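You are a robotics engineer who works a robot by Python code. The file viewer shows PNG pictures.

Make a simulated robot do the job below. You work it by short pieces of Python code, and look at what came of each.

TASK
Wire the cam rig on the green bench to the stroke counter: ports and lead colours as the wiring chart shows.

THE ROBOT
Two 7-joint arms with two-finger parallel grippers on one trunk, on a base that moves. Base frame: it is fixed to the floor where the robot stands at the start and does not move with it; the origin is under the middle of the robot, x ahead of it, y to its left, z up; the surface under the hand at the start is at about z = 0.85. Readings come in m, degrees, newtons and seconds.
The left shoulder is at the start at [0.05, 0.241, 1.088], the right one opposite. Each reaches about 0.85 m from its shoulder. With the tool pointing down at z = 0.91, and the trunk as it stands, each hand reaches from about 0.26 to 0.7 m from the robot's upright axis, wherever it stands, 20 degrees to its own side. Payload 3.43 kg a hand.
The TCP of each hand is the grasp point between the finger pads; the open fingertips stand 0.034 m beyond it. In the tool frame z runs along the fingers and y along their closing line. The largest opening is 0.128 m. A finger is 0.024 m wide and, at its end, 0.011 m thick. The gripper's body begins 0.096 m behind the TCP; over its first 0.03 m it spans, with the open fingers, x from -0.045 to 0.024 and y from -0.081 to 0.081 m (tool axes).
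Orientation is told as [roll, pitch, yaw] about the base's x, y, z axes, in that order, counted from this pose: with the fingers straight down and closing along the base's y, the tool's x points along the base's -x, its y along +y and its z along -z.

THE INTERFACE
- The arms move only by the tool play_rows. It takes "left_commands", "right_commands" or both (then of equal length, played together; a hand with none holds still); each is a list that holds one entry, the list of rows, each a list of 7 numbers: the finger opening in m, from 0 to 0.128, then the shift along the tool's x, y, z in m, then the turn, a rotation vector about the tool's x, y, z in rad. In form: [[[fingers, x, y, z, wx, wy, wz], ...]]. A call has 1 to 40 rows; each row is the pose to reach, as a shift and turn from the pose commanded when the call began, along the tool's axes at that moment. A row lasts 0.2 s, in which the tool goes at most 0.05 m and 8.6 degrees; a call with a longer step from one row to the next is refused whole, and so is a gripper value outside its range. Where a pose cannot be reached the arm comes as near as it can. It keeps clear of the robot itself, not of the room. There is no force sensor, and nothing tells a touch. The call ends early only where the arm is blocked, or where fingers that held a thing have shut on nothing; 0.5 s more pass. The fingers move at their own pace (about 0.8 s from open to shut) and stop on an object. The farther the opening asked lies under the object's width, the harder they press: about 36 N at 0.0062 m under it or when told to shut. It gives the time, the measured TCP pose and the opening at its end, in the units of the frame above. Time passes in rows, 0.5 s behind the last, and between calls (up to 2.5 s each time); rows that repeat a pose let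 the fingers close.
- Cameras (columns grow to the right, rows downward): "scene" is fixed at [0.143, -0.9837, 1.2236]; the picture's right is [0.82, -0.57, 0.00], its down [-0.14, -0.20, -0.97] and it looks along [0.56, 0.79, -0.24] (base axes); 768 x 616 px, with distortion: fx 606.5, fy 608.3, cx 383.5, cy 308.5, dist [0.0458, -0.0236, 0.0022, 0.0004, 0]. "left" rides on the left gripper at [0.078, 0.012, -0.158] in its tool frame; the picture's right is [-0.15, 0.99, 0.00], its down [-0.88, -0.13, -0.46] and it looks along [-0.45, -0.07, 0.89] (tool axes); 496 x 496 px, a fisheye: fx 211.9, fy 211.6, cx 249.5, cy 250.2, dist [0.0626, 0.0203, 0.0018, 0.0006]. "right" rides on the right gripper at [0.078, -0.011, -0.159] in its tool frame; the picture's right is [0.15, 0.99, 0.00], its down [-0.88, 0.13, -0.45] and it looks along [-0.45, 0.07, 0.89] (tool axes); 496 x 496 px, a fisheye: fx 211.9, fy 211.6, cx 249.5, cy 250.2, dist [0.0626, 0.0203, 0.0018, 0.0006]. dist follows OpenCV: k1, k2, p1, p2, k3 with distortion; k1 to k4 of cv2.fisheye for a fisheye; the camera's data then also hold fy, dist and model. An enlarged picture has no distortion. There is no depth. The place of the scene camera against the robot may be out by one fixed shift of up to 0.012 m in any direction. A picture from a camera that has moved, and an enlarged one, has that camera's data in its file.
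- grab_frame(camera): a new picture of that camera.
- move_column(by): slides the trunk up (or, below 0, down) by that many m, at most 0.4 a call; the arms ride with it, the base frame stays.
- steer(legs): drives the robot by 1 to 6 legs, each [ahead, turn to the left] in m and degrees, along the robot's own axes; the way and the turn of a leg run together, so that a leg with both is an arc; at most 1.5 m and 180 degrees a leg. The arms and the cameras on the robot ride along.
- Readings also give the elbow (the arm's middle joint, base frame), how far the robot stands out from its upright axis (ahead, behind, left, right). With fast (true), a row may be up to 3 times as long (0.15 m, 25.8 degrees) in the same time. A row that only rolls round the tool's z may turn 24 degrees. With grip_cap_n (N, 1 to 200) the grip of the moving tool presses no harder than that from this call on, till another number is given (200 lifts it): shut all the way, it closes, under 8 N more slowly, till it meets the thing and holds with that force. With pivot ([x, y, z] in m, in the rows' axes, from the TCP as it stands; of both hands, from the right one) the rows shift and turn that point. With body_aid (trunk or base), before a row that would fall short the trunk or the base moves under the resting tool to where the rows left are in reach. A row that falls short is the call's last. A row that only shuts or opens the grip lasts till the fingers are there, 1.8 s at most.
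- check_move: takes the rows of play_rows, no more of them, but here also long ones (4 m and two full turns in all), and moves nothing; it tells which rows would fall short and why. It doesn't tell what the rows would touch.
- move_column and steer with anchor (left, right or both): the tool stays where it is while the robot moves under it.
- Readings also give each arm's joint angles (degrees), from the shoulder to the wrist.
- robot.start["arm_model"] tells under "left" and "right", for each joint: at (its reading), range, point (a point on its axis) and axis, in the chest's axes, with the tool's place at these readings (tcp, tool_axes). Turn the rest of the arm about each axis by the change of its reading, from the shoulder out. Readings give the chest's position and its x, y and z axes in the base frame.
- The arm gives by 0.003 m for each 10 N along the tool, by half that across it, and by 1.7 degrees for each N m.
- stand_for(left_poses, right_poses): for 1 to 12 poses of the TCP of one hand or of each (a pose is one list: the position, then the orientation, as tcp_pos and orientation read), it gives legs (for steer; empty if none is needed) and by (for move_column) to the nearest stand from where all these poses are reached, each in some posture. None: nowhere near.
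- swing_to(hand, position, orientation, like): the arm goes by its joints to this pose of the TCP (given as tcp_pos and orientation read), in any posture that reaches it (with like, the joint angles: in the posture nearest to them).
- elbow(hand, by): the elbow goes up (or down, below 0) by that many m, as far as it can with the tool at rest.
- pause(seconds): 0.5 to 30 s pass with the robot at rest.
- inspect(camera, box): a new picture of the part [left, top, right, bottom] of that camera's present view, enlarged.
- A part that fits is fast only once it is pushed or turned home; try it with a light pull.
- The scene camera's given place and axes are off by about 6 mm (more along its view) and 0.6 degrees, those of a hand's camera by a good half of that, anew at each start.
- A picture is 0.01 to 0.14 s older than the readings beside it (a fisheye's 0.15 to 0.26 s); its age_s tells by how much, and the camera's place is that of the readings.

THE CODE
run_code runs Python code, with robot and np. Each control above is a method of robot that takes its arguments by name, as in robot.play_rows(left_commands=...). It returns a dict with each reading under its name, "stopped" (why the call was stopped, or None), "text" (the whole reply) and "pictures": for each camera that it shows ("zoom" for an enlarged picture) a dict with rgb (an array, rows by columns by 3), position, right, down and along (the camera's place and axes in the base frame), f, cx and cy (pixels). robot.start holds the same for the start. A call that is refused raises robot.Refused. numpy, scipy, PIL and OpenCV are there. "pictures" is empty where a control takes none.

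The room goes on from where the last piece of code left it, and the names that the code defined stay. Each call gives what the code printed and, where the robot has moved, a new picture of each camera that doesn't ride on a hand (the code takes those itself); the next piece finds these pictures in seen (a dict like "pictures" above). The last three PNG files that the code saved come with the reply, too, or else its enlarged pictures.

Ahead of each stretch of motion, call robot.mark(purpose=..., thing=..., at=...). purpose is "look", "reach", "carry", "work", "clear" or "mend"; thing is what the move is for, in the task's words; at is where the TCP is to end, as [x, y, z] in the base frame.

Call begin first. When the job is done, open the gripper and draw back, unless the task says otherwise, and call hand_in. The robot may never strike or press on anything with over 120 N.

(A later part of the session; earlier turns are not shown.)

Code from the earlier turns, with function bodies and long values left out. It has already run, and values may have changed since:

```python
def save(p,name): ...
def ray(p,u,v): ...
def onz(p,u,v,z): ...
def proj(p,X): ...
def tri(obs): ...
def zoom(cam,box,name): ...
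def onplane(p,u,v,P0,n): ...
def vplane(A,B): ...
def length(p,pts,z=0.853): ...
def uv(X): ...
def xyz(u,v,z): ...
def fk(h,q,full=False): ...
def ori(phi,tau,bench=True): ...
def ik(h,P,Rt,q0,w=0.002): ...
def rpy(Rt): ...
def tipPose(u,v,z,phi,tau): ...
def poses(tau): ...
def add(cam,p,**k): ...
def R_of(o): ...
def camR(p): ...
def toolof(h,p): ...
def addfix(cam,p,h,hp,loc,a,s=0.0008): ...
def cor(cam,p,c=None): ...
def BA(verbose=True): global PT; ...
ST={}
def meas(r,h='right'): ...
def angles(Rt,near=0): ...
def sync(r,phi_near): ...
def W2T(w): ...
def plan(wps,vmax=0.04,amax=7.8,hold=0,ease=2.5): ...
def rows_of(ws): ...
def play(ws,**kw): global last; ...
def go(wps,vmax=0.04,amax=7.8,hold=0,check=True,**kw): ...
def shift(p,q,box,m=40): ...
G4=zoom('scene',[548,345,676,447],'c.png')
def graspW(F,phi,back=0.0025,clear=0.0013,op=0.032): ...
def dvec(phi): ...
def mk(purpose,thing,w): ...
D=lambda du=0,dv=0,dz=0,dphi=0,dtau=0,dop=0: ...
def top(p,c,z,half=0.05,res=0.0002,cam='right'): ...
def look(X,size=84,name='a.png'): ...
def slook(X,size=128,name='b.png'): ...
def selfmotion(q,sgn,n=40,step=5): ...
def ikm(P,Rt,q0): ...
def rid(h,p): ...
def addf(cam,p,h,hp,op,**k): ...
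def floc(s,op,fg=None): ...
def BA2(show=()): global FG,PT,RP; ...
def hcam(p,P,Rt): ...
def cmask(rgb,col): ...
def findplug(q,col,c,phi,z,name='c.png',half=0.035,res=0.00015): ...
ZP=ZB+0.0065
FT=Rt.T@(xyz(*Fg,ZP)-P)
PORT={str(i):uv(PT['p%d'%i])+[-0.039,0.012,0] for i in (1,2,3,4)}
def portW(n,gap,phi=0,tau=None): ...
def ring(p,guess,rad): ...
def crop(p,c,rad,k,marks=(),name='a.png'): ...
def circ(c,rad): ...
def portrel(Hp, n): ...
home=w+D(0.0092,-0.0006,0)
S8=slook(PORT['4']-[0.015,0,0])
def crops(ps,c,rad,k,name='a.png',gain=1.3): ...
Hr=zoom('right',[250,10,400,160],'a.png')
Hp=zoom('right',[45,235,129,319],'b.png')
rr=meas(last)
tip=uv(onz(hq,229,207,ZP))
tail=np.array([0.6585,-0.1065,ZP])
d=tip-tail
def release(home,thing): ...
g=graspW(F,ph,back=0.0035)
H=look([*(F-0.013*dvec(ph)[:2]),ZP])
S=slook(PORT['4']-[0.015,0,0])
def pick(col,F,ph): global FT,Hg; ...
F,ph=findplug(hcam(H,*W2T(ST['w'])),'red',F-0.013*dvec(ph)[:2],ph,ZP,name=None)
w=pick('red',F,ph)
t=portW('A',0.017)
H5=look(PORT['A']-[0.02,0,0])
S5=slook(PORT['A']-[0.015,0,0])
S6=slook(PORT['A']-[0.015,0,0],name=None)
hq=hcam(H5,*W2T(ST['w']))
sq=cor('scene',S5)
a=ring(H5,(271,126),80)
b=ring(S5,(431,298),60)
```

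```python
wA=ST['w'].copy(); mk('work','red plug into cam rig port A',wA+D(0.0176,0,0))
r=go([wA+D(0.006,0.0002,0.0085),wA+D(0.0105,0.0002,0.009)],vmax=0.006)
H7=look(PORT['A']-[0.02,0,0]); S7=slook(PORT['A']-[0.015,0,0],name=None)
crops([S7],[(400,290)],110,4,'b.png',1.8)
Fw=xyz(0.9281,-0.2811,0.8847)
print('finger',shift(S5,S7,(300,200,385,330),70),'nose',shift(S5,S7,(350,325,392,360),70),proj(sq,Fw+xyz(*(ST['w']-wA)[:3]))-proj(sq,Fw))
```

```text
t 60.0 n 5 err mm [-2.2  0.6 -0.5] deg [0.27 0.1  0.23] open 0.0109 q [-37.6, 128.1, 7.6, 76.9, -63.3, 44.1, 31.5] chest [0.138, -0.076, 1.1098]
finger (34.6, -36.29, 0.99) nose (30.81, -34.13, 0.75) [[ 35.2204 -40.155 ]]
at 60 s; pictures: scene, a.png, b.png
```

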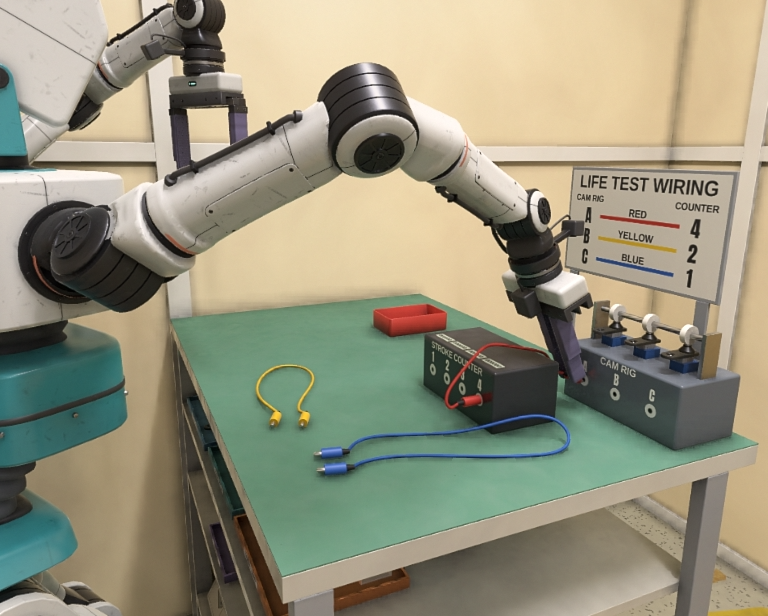

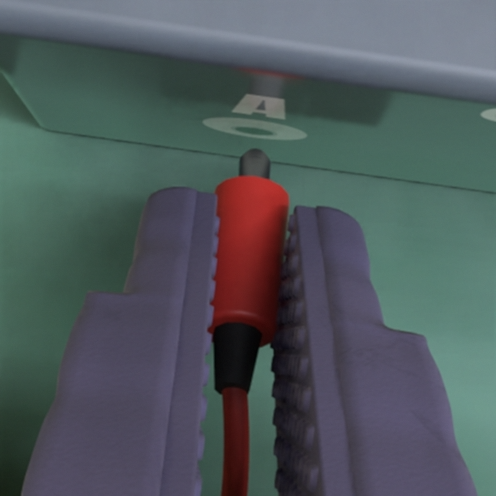

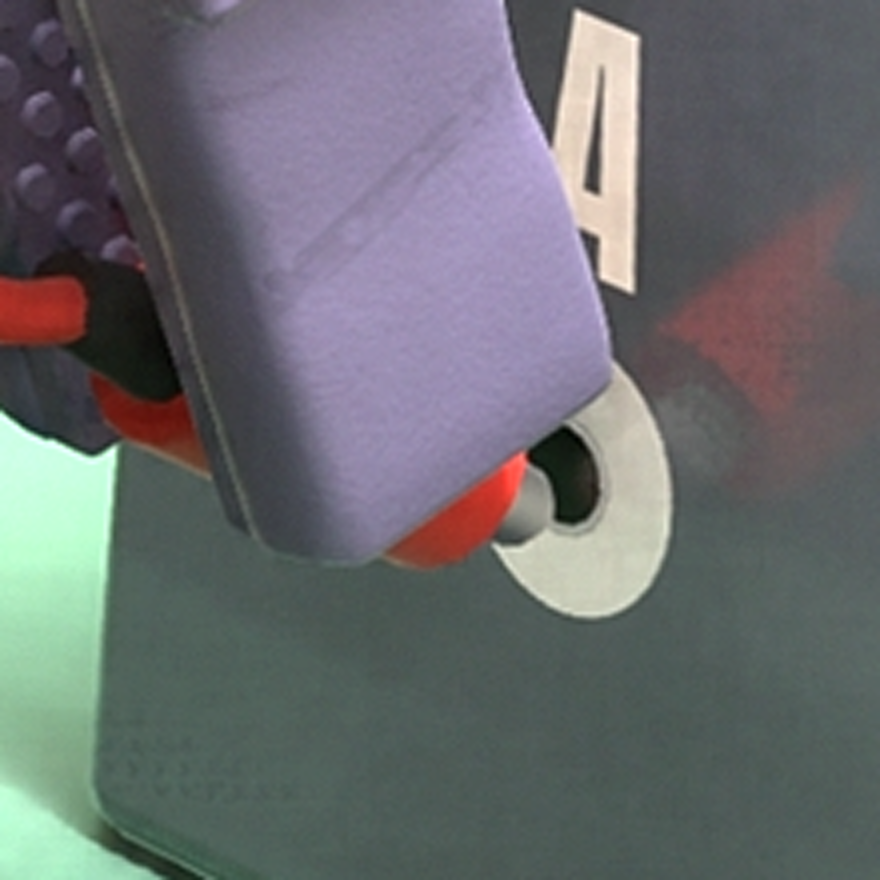

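```python
hq=hcam(H7,*W2T(ST['w'])); a=ring(H7,(255,129),80); print(a)
Pp=uv(tri([(hq,*(a if a is not None else (255,129))),(sq,431.7,297.8)])[0]); Cn=uv(tri([(hq,255,165),(sq,418.7,305.7)])[0]); Tl=uv(tri([(hq,233,387),(sq,308,255)])[0])
print(Pp,Cn,Tl,(Pp-Cn)*1000,np.degrees(np.arctan2(Tl[2]-Cn[2],Cn[0]-Tl[0])))
d=Pp-Cn; assert np.abs(d).max()<0.007
w=ST['w'].copy()
r=go([w+D(0.0015,d[1],d[2]+0.0002),w+D(d[0]+0.0015,d[1],d[2]+0.0002)],vmax=0.003)
H8=look(PORT['A']-[0.02,0,0]); S8=slook(PORT['A']-[0.015,0,0],name=None)
crops([S8],[(400,290)],110,4,'b.png',1.8)
print('finger',shift(S7,S8,(335,165,420,295),70),proj(sq,Fw+xyz(*(ST['w']-w)[:3]))-proj(sq,Fw))
```

```text
[255.863  128.5865]
[ 0.9491 -0.2796  0.8905] [ 0.9434 -0.2806  0.8897] [ 0.9058 -0.2809  0.9089] [5.7048 1.031  0.8881] 27.155687162429327
t 61.1 n 5 err mm [-3.9 -0.1 -0.7] deg [ 0.09  0.5  -0.06] open 0.011 q [-39.4, 128.6, 9.1, 74.6, -61.9, 45.2, 30.1] chest [0.1372, -0.0775, 1.1093]
finger (12.01, -10.6, 0.99) [[19.9794 -9.7601]]
at 61 s; pictures: scene, a.png, b.png
```

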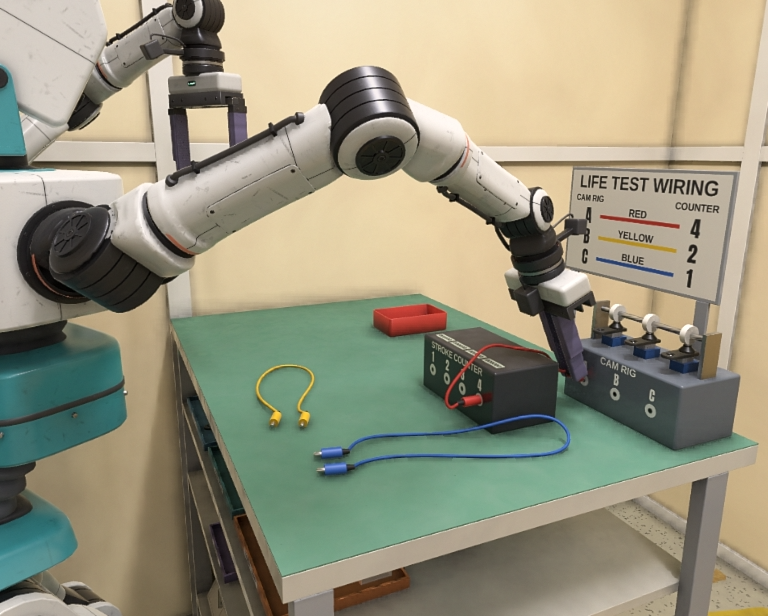

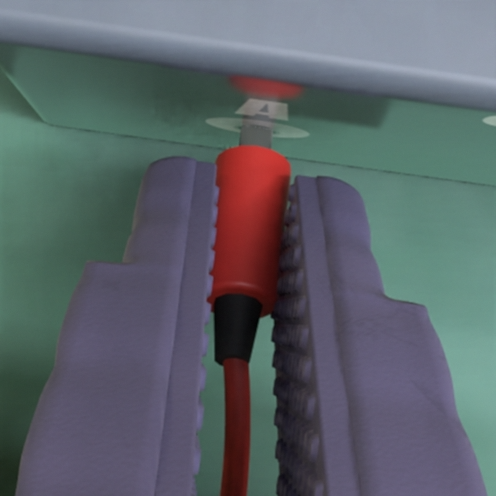

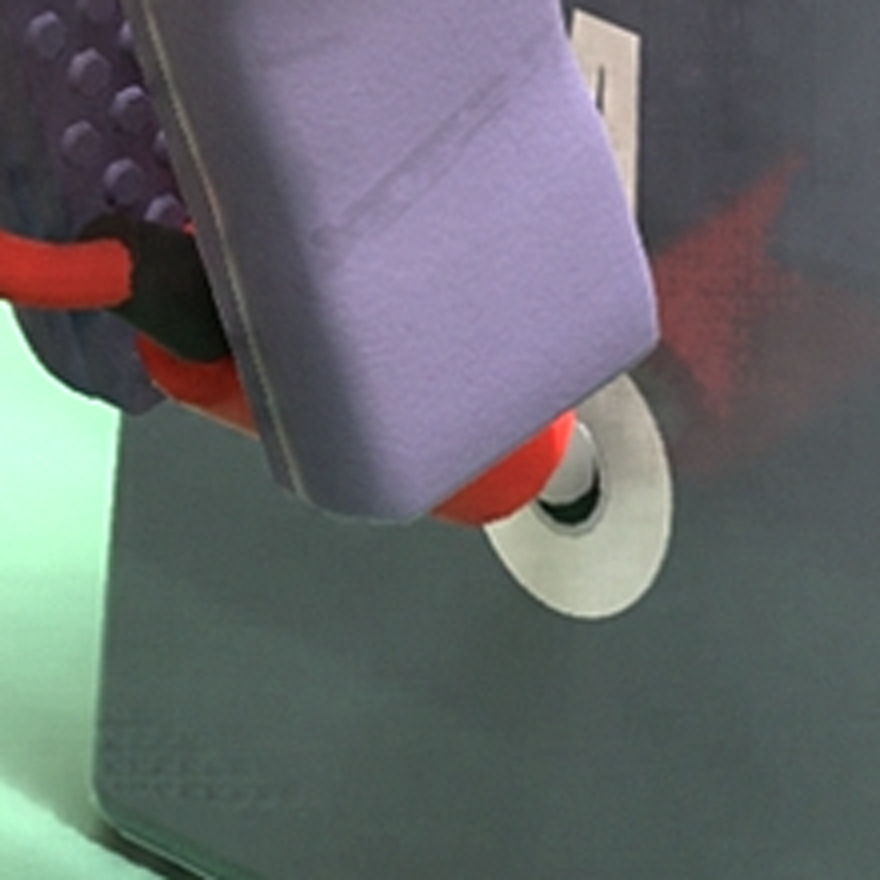

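```python
w=ST['w'].copy()
r=go([w+D(0.0003,0,-0.005)],vmax=0.002)
H9=look(PORT['A']-[0.02,0,0]); S9=slook(PORT['A']-[0.015,0,0],name=None)
crops([S9],[(400,290)],110,4,'b.png',1.8)
print('finger',shift(S8,S9,(347,155,432,285),70),proj(sq,Fw+xyz(*(ST['w']-w)[:3]))-proj(sq,Fw),'rig',shift(S5,S9,(530,160,745,290),10))
```

```text
t 62.3 n 5 err mm [-4.  -0.7  3.8] deg [ 0.18  0.1  -0.02] open 0.011 q [-39.4, 128.5, 8.9, 74.9, -62.2, 44.6, 30.4] chest [0.1367, -0.0772, 1.1093]
finger (-0.2, 3.15, 0.99) [[-0.7324 18.5013]] rig (0.0, -0.0, 1.0)
at 62 s; pictures: scene, a.png, b.png
```

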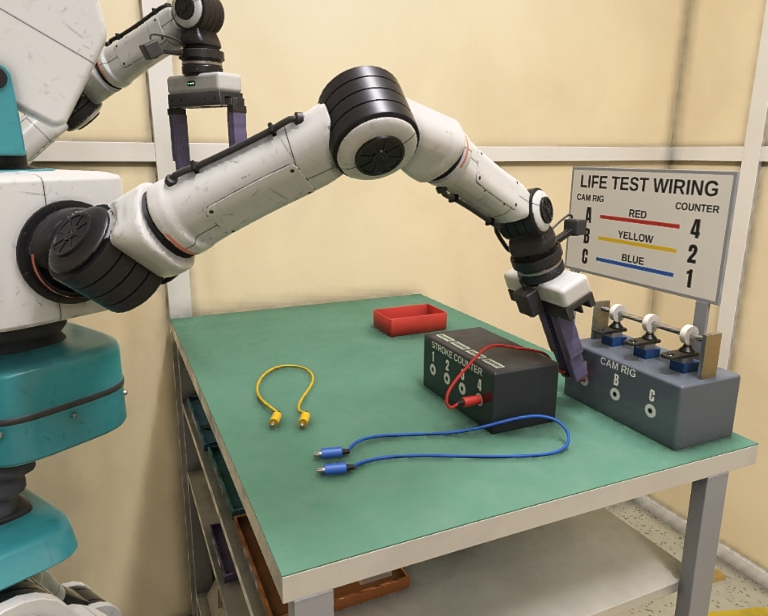

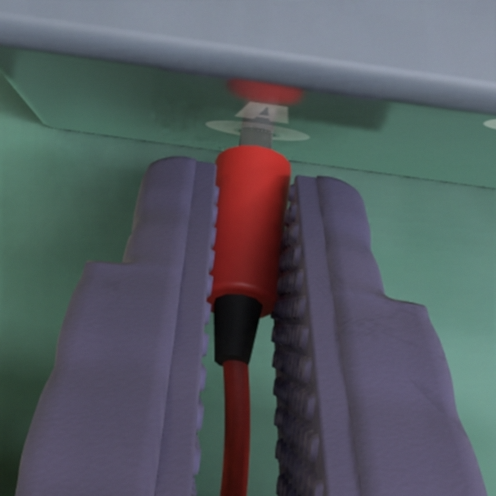

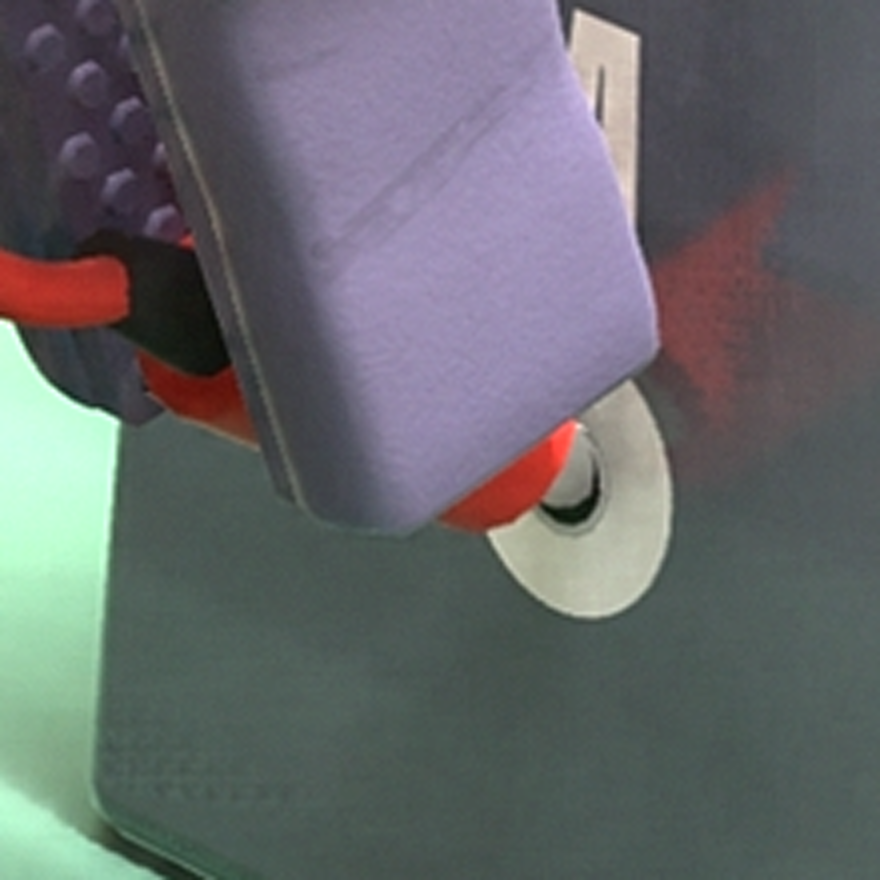

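```python
r=go([w+D(0.0,0,-0.009)],vmax=0.002)
H10=look(PORT['A']-[0.02,0,0]); S10=slook(PORT['A']-[0.015,0,0],name=None)
crops([S10],[(400,290)],110,4,'b.png',1.8)
print('finger',shift(S8,S10,(347,155,432,285),70),proj(sq,Fw+xyz(*(ST['w']-w)[:3]))-proj(sq,Fw),'rig',shift(S5,S10,(530,160,745,290),10))
```

```text
t 63.2 n 4 err mm [-2.3 -0.2  7.2] deg [-0.09 -0.1  -0.04] open 0.0115 q [-39.7, 128.6, 8.7, 75.0, -62.5, 44.2, 30.9] chest [0.1361, -0.0756, 1.1098]
finger (-1.1, 8.48, 0.99) [[-3.0021 33.5938]] rig (0.0, -0.01, 1.0)
at 63 s; pictures: scene, a.png, b.png
```

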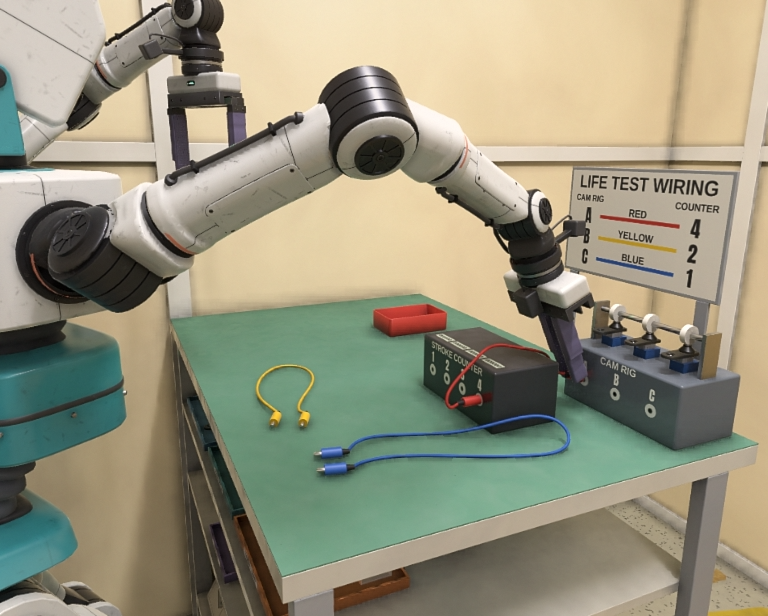

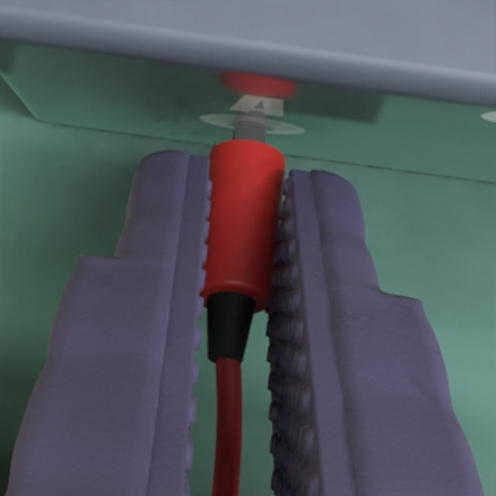

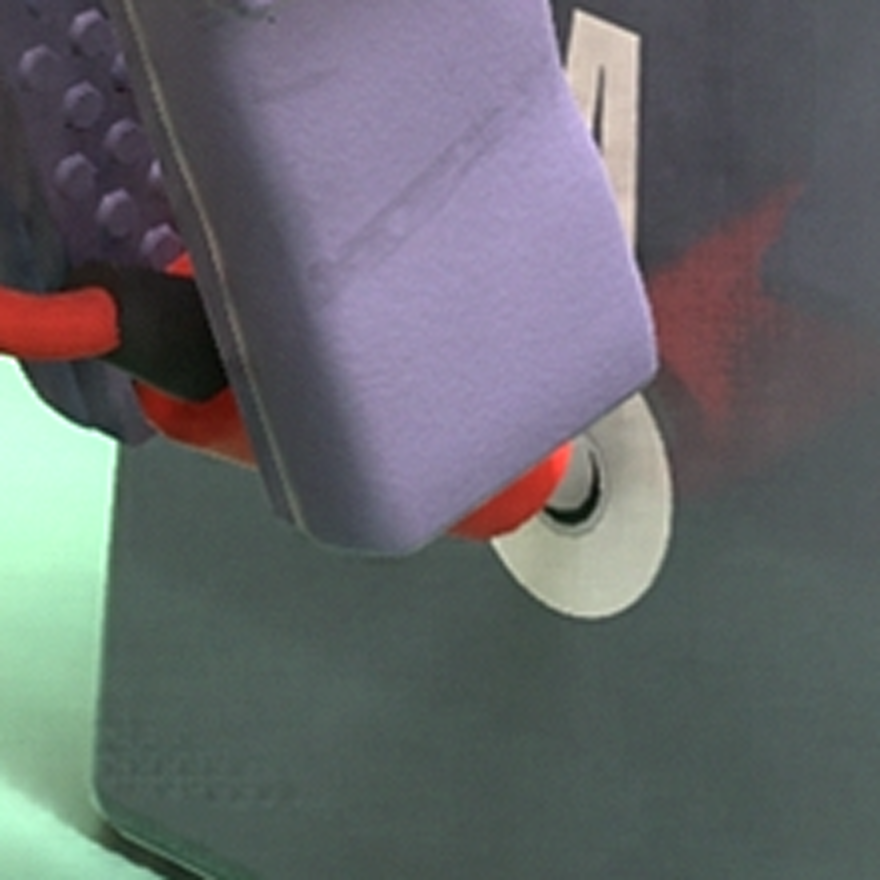

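```python
r=play(np.array([w+D(0,0,-0.0098)]*4),grip_cap_n=12)
H11=look(PORT['A']-[0.02,0,0]); S11=slook(PORT['A']-[0.015,0,0],name=None)
crops([S11],[(400,290)],110,4,'b.png',1.8)
print('finger',shift(S8,S11,(347,155,432,285),70),proj(sq,Fw+xyz(*(ST['w']-w)[:3]))-proj(sq,Fw),'rig',shift(S5,S11,(530,160,745,290),10))
```

```text
t 64.1 n 4 err mm [-3.7 -0.4  2.4] deg [ 0.09  0.2  -0.06] open 0.0121 q [-40.0, 128.6, 8.7, 75.1, -62.5, 43.9, 31.0] chest [0.1354, -0.0747, 1.1106]
finger (-1.75, 23.84, 0.99) [[-3.2683 36.572 ]] rig (0.01, -0.01, 1.0)
at 64 s; pictures: scene, a.png, b.png
```

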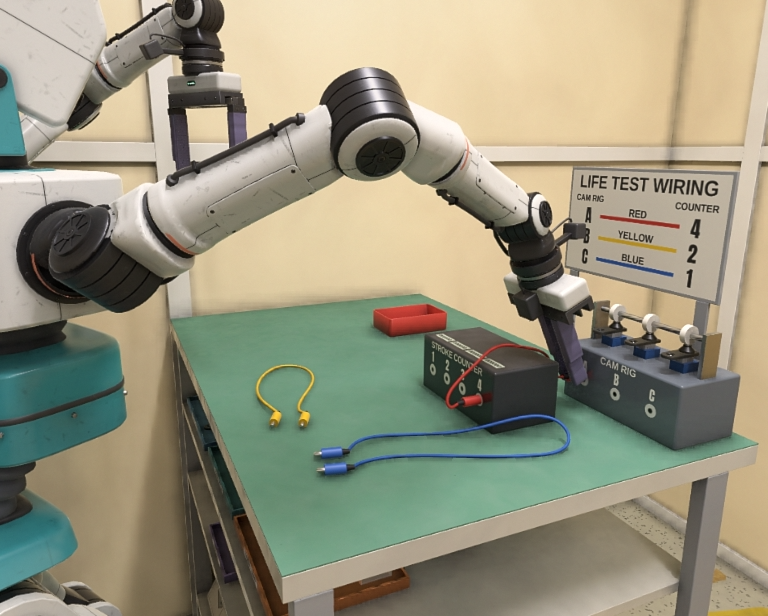

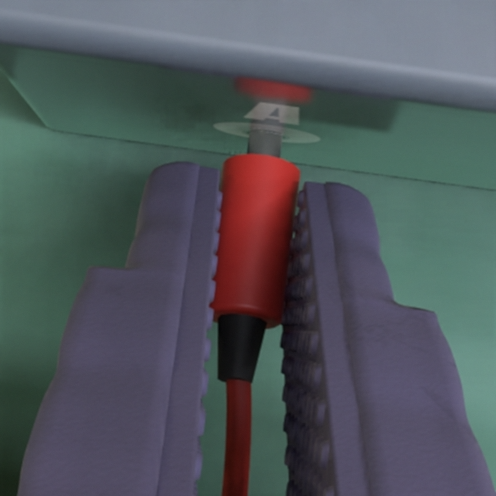

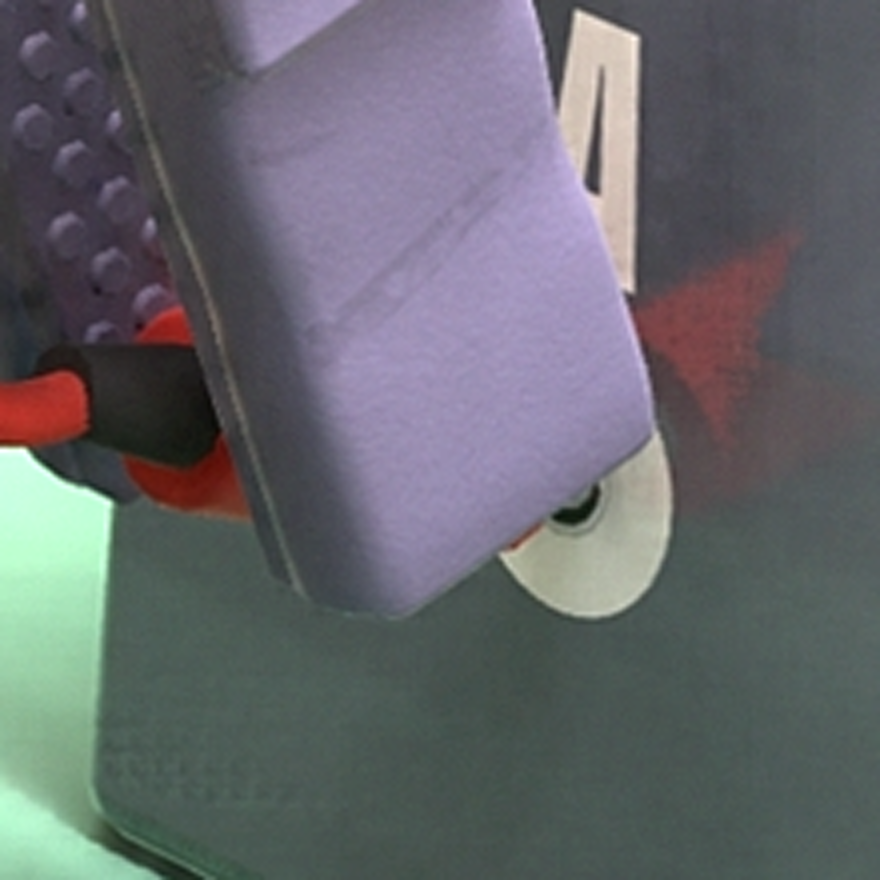

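```python
hq=hcam(H11,*W2T(ST['w']))
Pp=uv(tri([(hq,267,133),(sq,431.7,297.8)])[0]); Tl=uv(tri([(hq,236,378),(sq,306.2,278.7)])[0]); print(Pp,Tl,(Pp-Tl)*1000,np.degrees(np.arctan2(Tl[2]-Pp[2],Pp[0]-Tl[0])))
r=go([w+D(-0.0003,0,-0.0135)],vmax=0.002,hold=1)
H12=look(PORT['A']-[0.02,0,0]); S12=slook(PORT['A']-[0.015,0,0],name=None)
crops([S12],[(400,290)],110,4,'b.png',1.8)
print('finger',shift(S8,S12,(347,155,432,285),70),proj(sq,Fw+xyz(*(ST['w']-w)[:3]))-proj(sq,Fw),'rig',shift(S5,S12,(530,160,745,290),10))
```

```text
[ 0.95   -0.2793  0.8903] [ 0.9097 -0.2788  0.9012] [ 40.334   -0.5718 -10.8962] 15.117549705388637
t 65.2 n 5 err mm [-2.8 -0.7  5.3] deg [-0.  -0.2 -0.1] open 0.0121 q [-40.4, 128.6, 8.6, 75.2, -62.6, 43.4, 31.2] chest [0.1354, -0.0748, 1.1106]
finger (-1.94, 34.85, 0.98) [[-5.4334 50.5153]] rig (0.01, -0.01, 1.0)
at 65 s; pictures: scene, a.png, b.png
```

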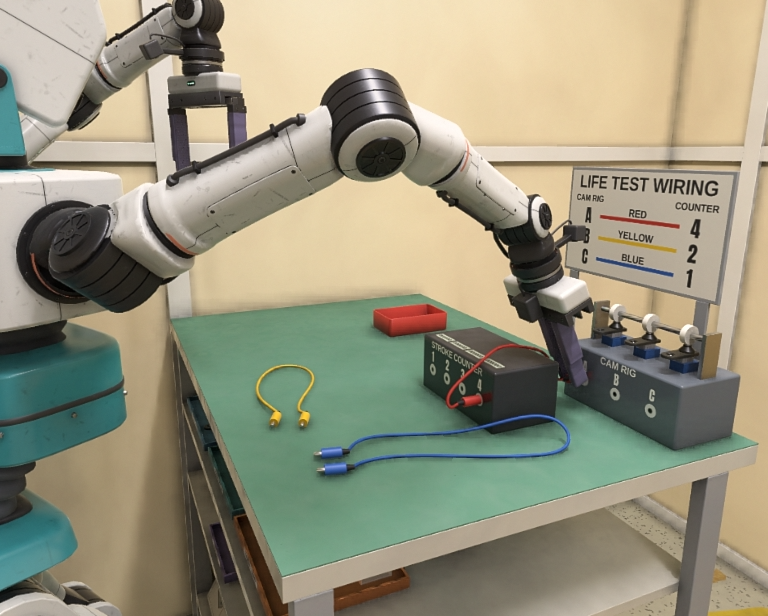

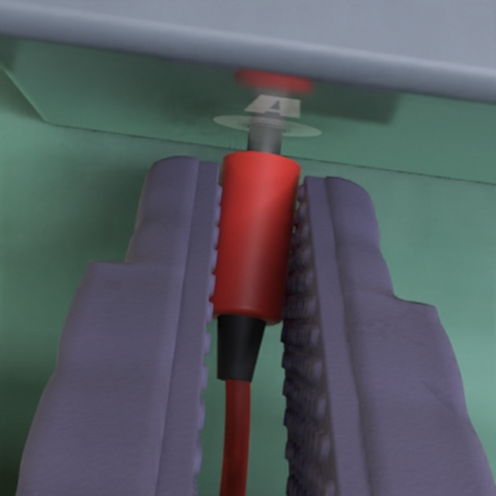

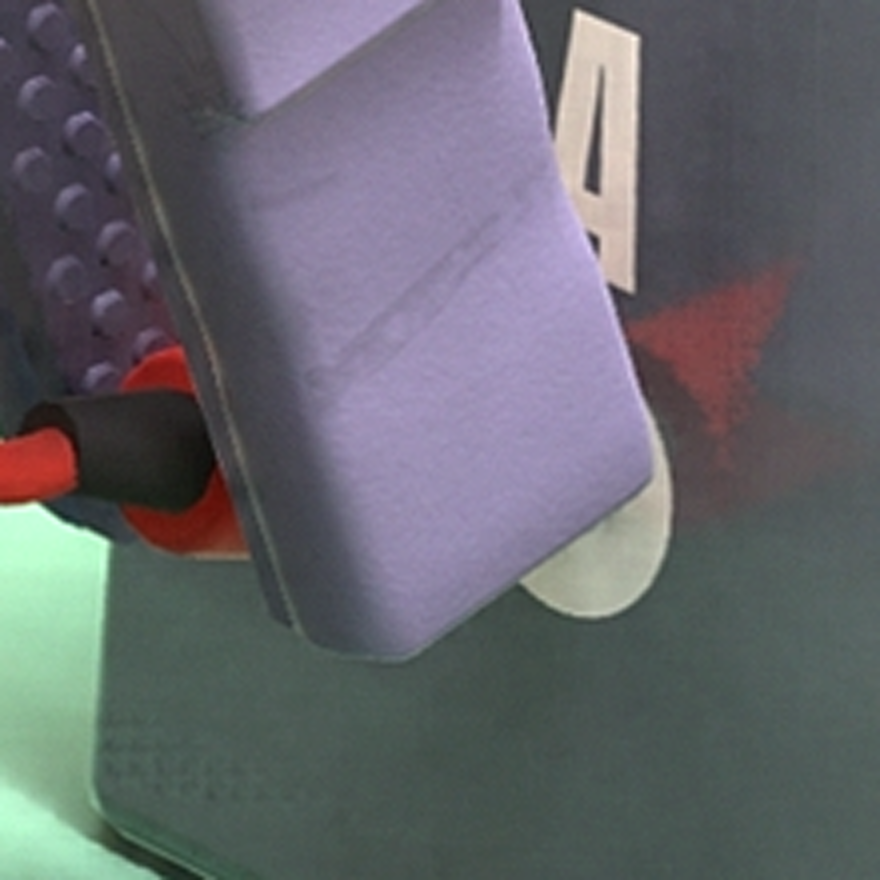

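```python
r=go([w+D(0.0003,0,-0.0178)],vmax=0.002,hold=1)
H13=look(PORT['A']-[0.02,0,0]); S13=slook(PORT['A']-[0.015,0,0],name=None)
crops([S13],[(400,290)],110,4,'b.png',1.8); S14=zoom('scene',[430,300,610,444],'c.png')
print('finger',shift(S8,S13,(347,155,432,285),70),proj(sq,Fw+xyz(*(ST['w']-w)[:3]))-proj(sq,Fw),'rig',shift(S5,S13,(530,160,745,290),10))
print('level tail at',proj(sq,xyz(0.9471-0.0425,-0.2809,0.8913)),'home tail',proj(sq,xyz(0.9471-0.0368,-0.2809,0.8913)))
```

```text
t 66.6 n 6 err mm [-3.1 -0.4  3.6] deg [-0.09 -0.3  -0.14] open 0.0121 q [-40.9, 128.7, 8.6, 75.2, -62.9, 42.6, 31.5] chest [0.1353, -0.0748, 1.1106]
c.png (614, 768, 3) 2604.0 -198.7 36.7
finger (-0.65, 47.69, 0.93) [[-4.9888 66.0949]] rig (0.01, -0.02, 1.0)
level tail at [[298.6522 322.8088]] home tail [[316.8364 319.3833]]
at 67 s; pictures: scene, a.png, b.png, c.png
```

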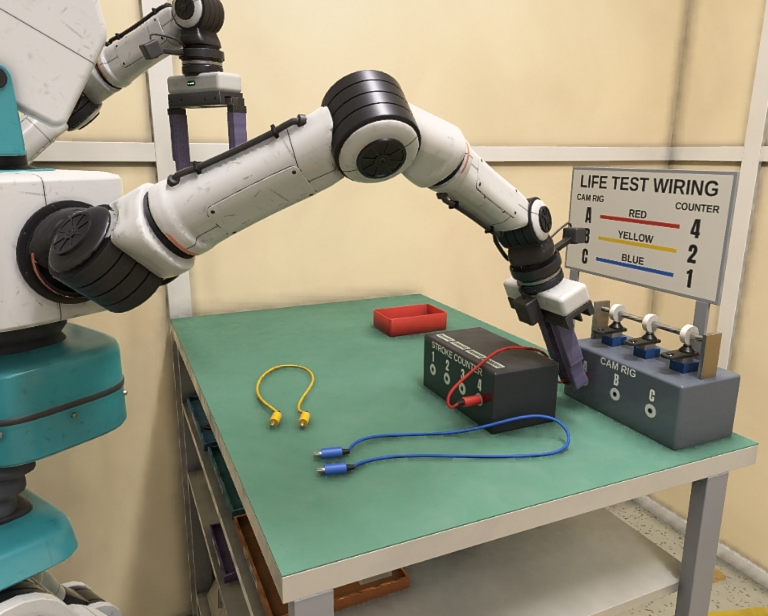

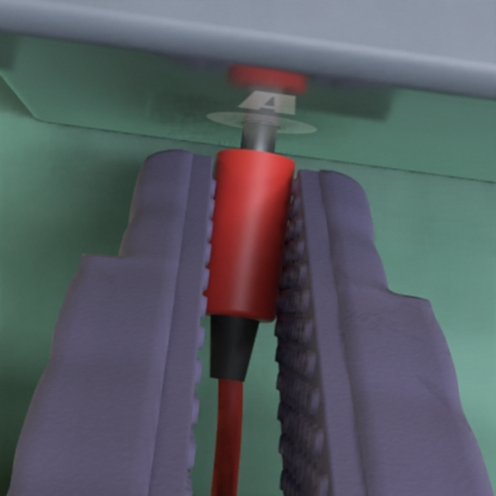

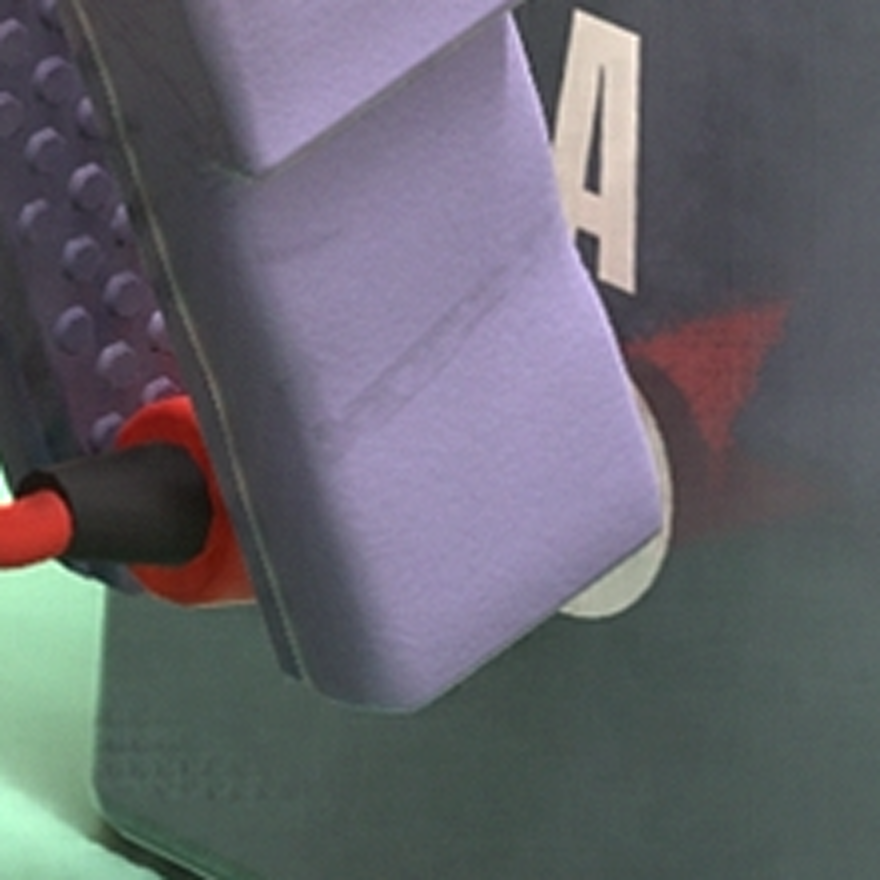

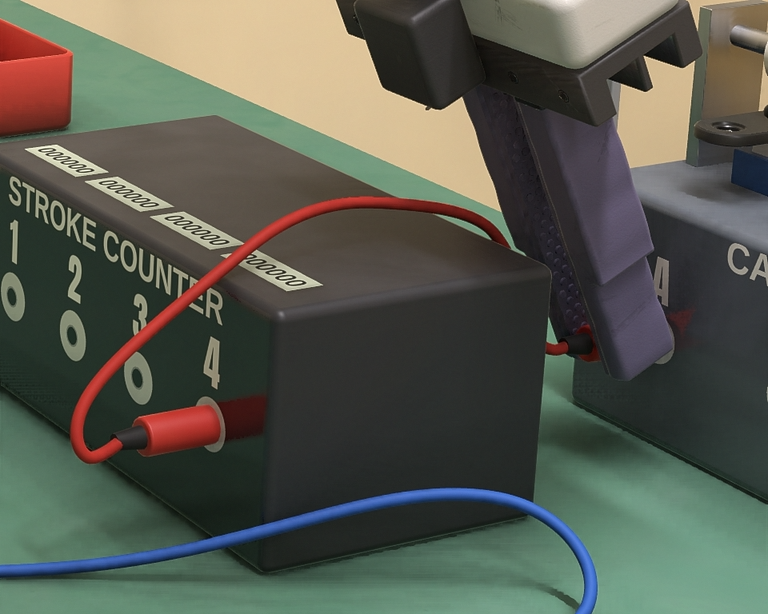

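```python
r=play(np.array([w+D(0.0,0,-0.0195),w+D(-0.0003,0,-0.0203)]))
r=play(np.array([w+D(-0.0003,0,-0.0203)]*2+[w+D(0,0,-0.019),w+D(0.001,0,-0.0175),w+D(0.003,0,-0.0168),w+D(0.0055,0,-0.0166),w+D(0.008,0,-0.0166),w+D(0.0095,0,-0.0166),w+D(0.0095,0,-0.0166)]),grip_cap_n=200)
H14=look(PORT['A']-[0.02,0,0]); S14=slook(PORT['A']-[0.015,0,0],name=None)
crops([S14],[(400,290)],110,4,'b.png',1.8)
print('finger',shift(S13,S14,(347,203,432,333),70),'boot',shift(S13,S14,(295,280,350,335),40),'rig',shift(S5,S14,(530,160,745,290),10))
```

```text
t 67.2 n 2 err mm [-1.9 -1.   6.2] deg [ 0.  -0.4  0. ] open 0.0121 q [-41.1, 128.6, 8.5, 75.2, -62.9, 42.3, 31.6] chest [0.1352, -0.0746, 1.1106]
t 69.0 n 9 err mm [-6.1  0.5  1.7] deg [ 0.09  0.7  -0.16] open 0.0118 q [-43.8, 128.9, 10.9, 71.7, -60.6, 44.3, 28.9] chest [0.1352, -0.0748, 1.1106]
finger (17.58, 2.54, 0.95) boot (17.47, 3.29, 0.78) rig (0.01, -0.02, 0.99)
at 69 s; pictures: scene, a.png, b.png
```

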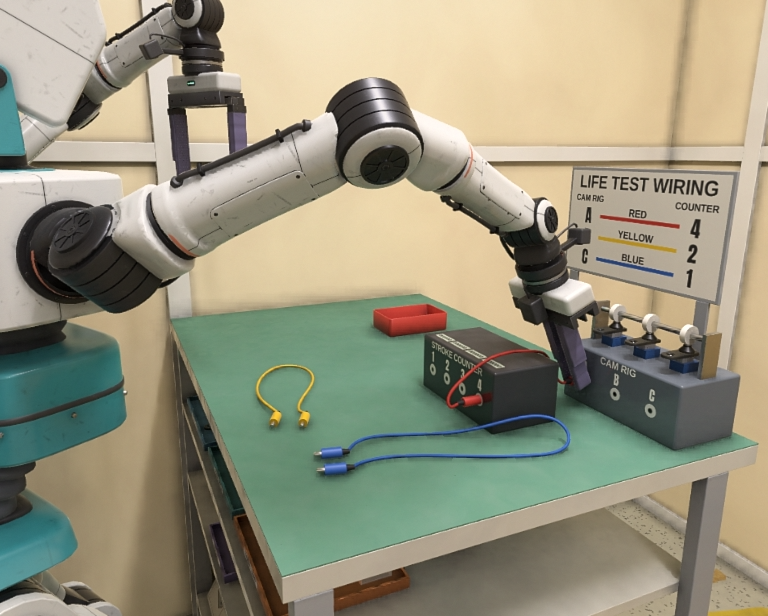

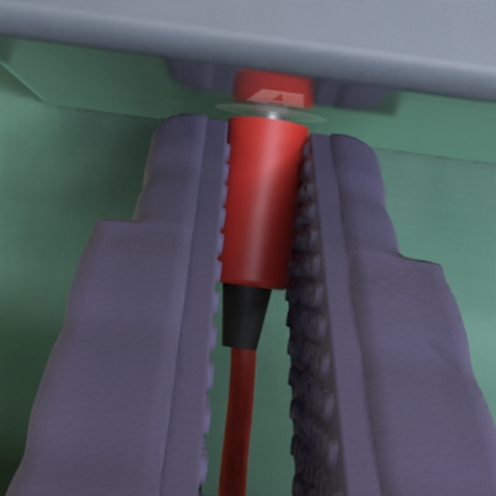

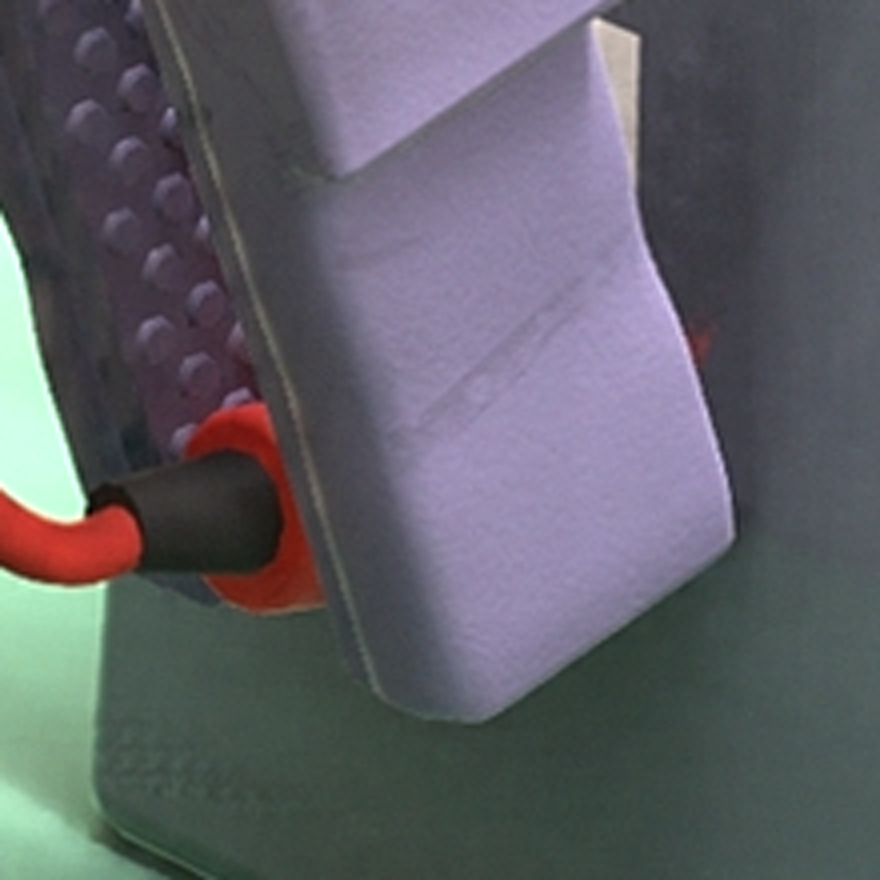

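```python
r=go([w+D(0.012,0.0004,-0.0176)],vmax=0.002,hold=1)
H15=look(PORT['A']-[0.02,0,0]); S15=slook(PORT['A']-[0.015,0,0],name=None)
crops([S15],[(400,290)],110,4,'b.png',1.8); crops([H14,H15],[(265,115)]*2,70,4,'c.png')
print('finger',shift(S14,S15,(365,205,450,335),70),'boot',shift(S14,S15,(312,283,367,338),40),'rig',shift(S5,S15,(530,160,745,290),10))
```

```text
t 70.1 n 5 err mm [-8.4  0.1  2.8] deg [ 0.09  1.   -0.26] open 0.0118 q [-44.4, 129.0, 11.3, 71.0, -60.1, 44.7, 28.4] chest [0.1347, -0.0762, 1.109]
finger (0.14, -0.49, 0.99) boot (0.22, -0.15, 0.99) rig (0.01, -0.03, 0.99)
at 70 s; pictures: scene, a.png, b.png, c.png
```

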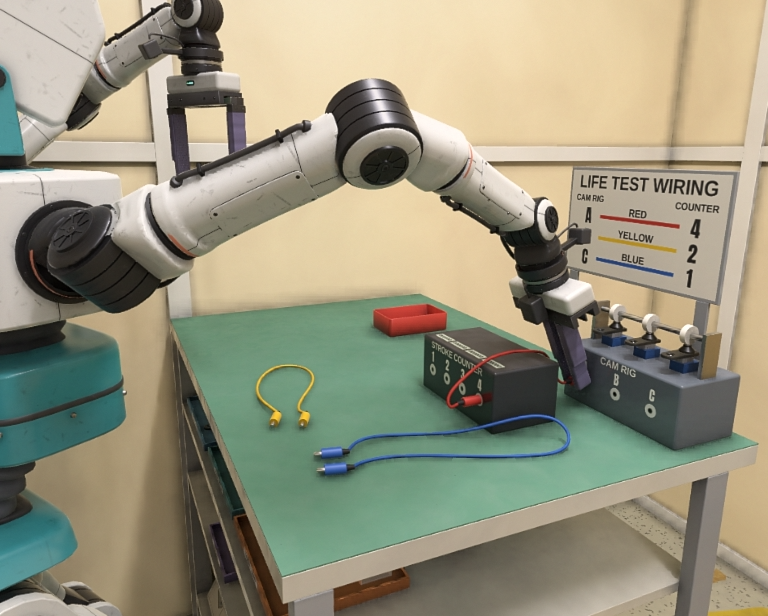

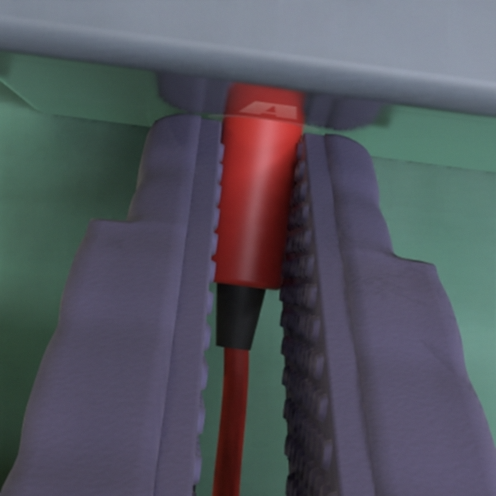

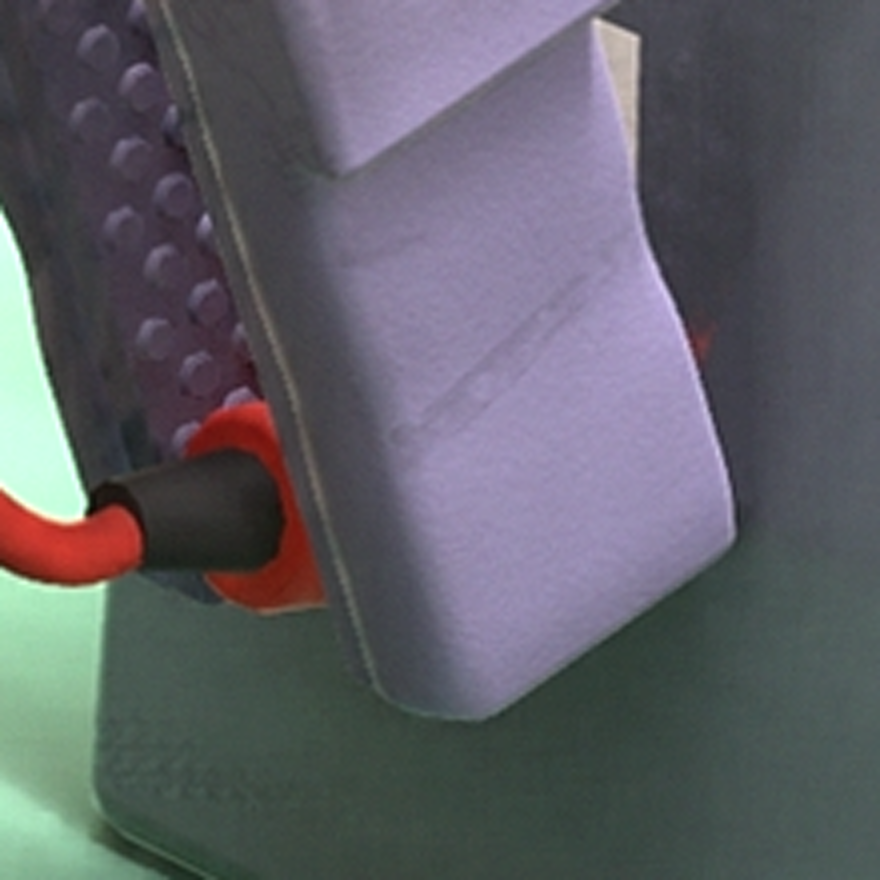

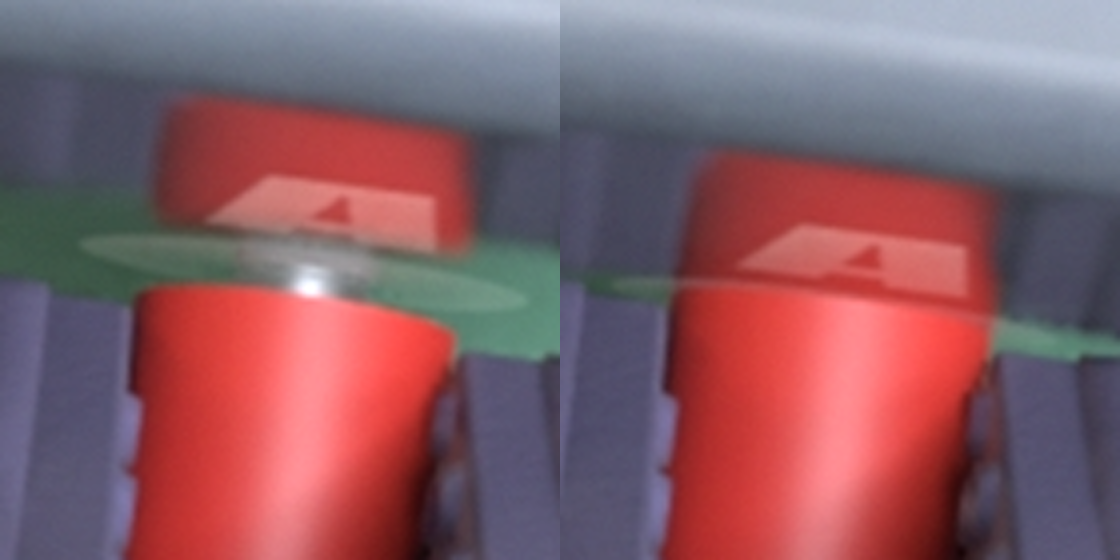

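```python
home=w+D(0.0045,0,-0.0152)
r=go([home+D(-0.0018)],vmax=0.004,hold=1)
S16=slook(PORT['A']-[0.015,0,0],name=None); H16=look(PORT['A']-[0.02,0,0])
crops([S16],[(400,290)],110,4,'b.png',1.8)
print('finger',shift(S15,S16,(365,205,450,335),70),'boot',shift(S15,S16,(312,283,367,338),40),'rig',shift(S5,S16,(530,160,745,290),10))
```

```text
t 71.4 n 6 err mm [ 0.4  0.3 -0.1] deg [ 0.27 -0.2   0.03] open 0.0118 q [-42.2, 128.6, 9.5, 73.5, -61.8, 42.8, 30.1] chest [0.1375, -0.0768, 1.109]
finger (-0.33, 2.8, 0.99) boot (-0.11, 1.29, 0.93) rig (0.01, -0.03, 0.99)
at 71 s; pictures: scene, a.png, b.png
```

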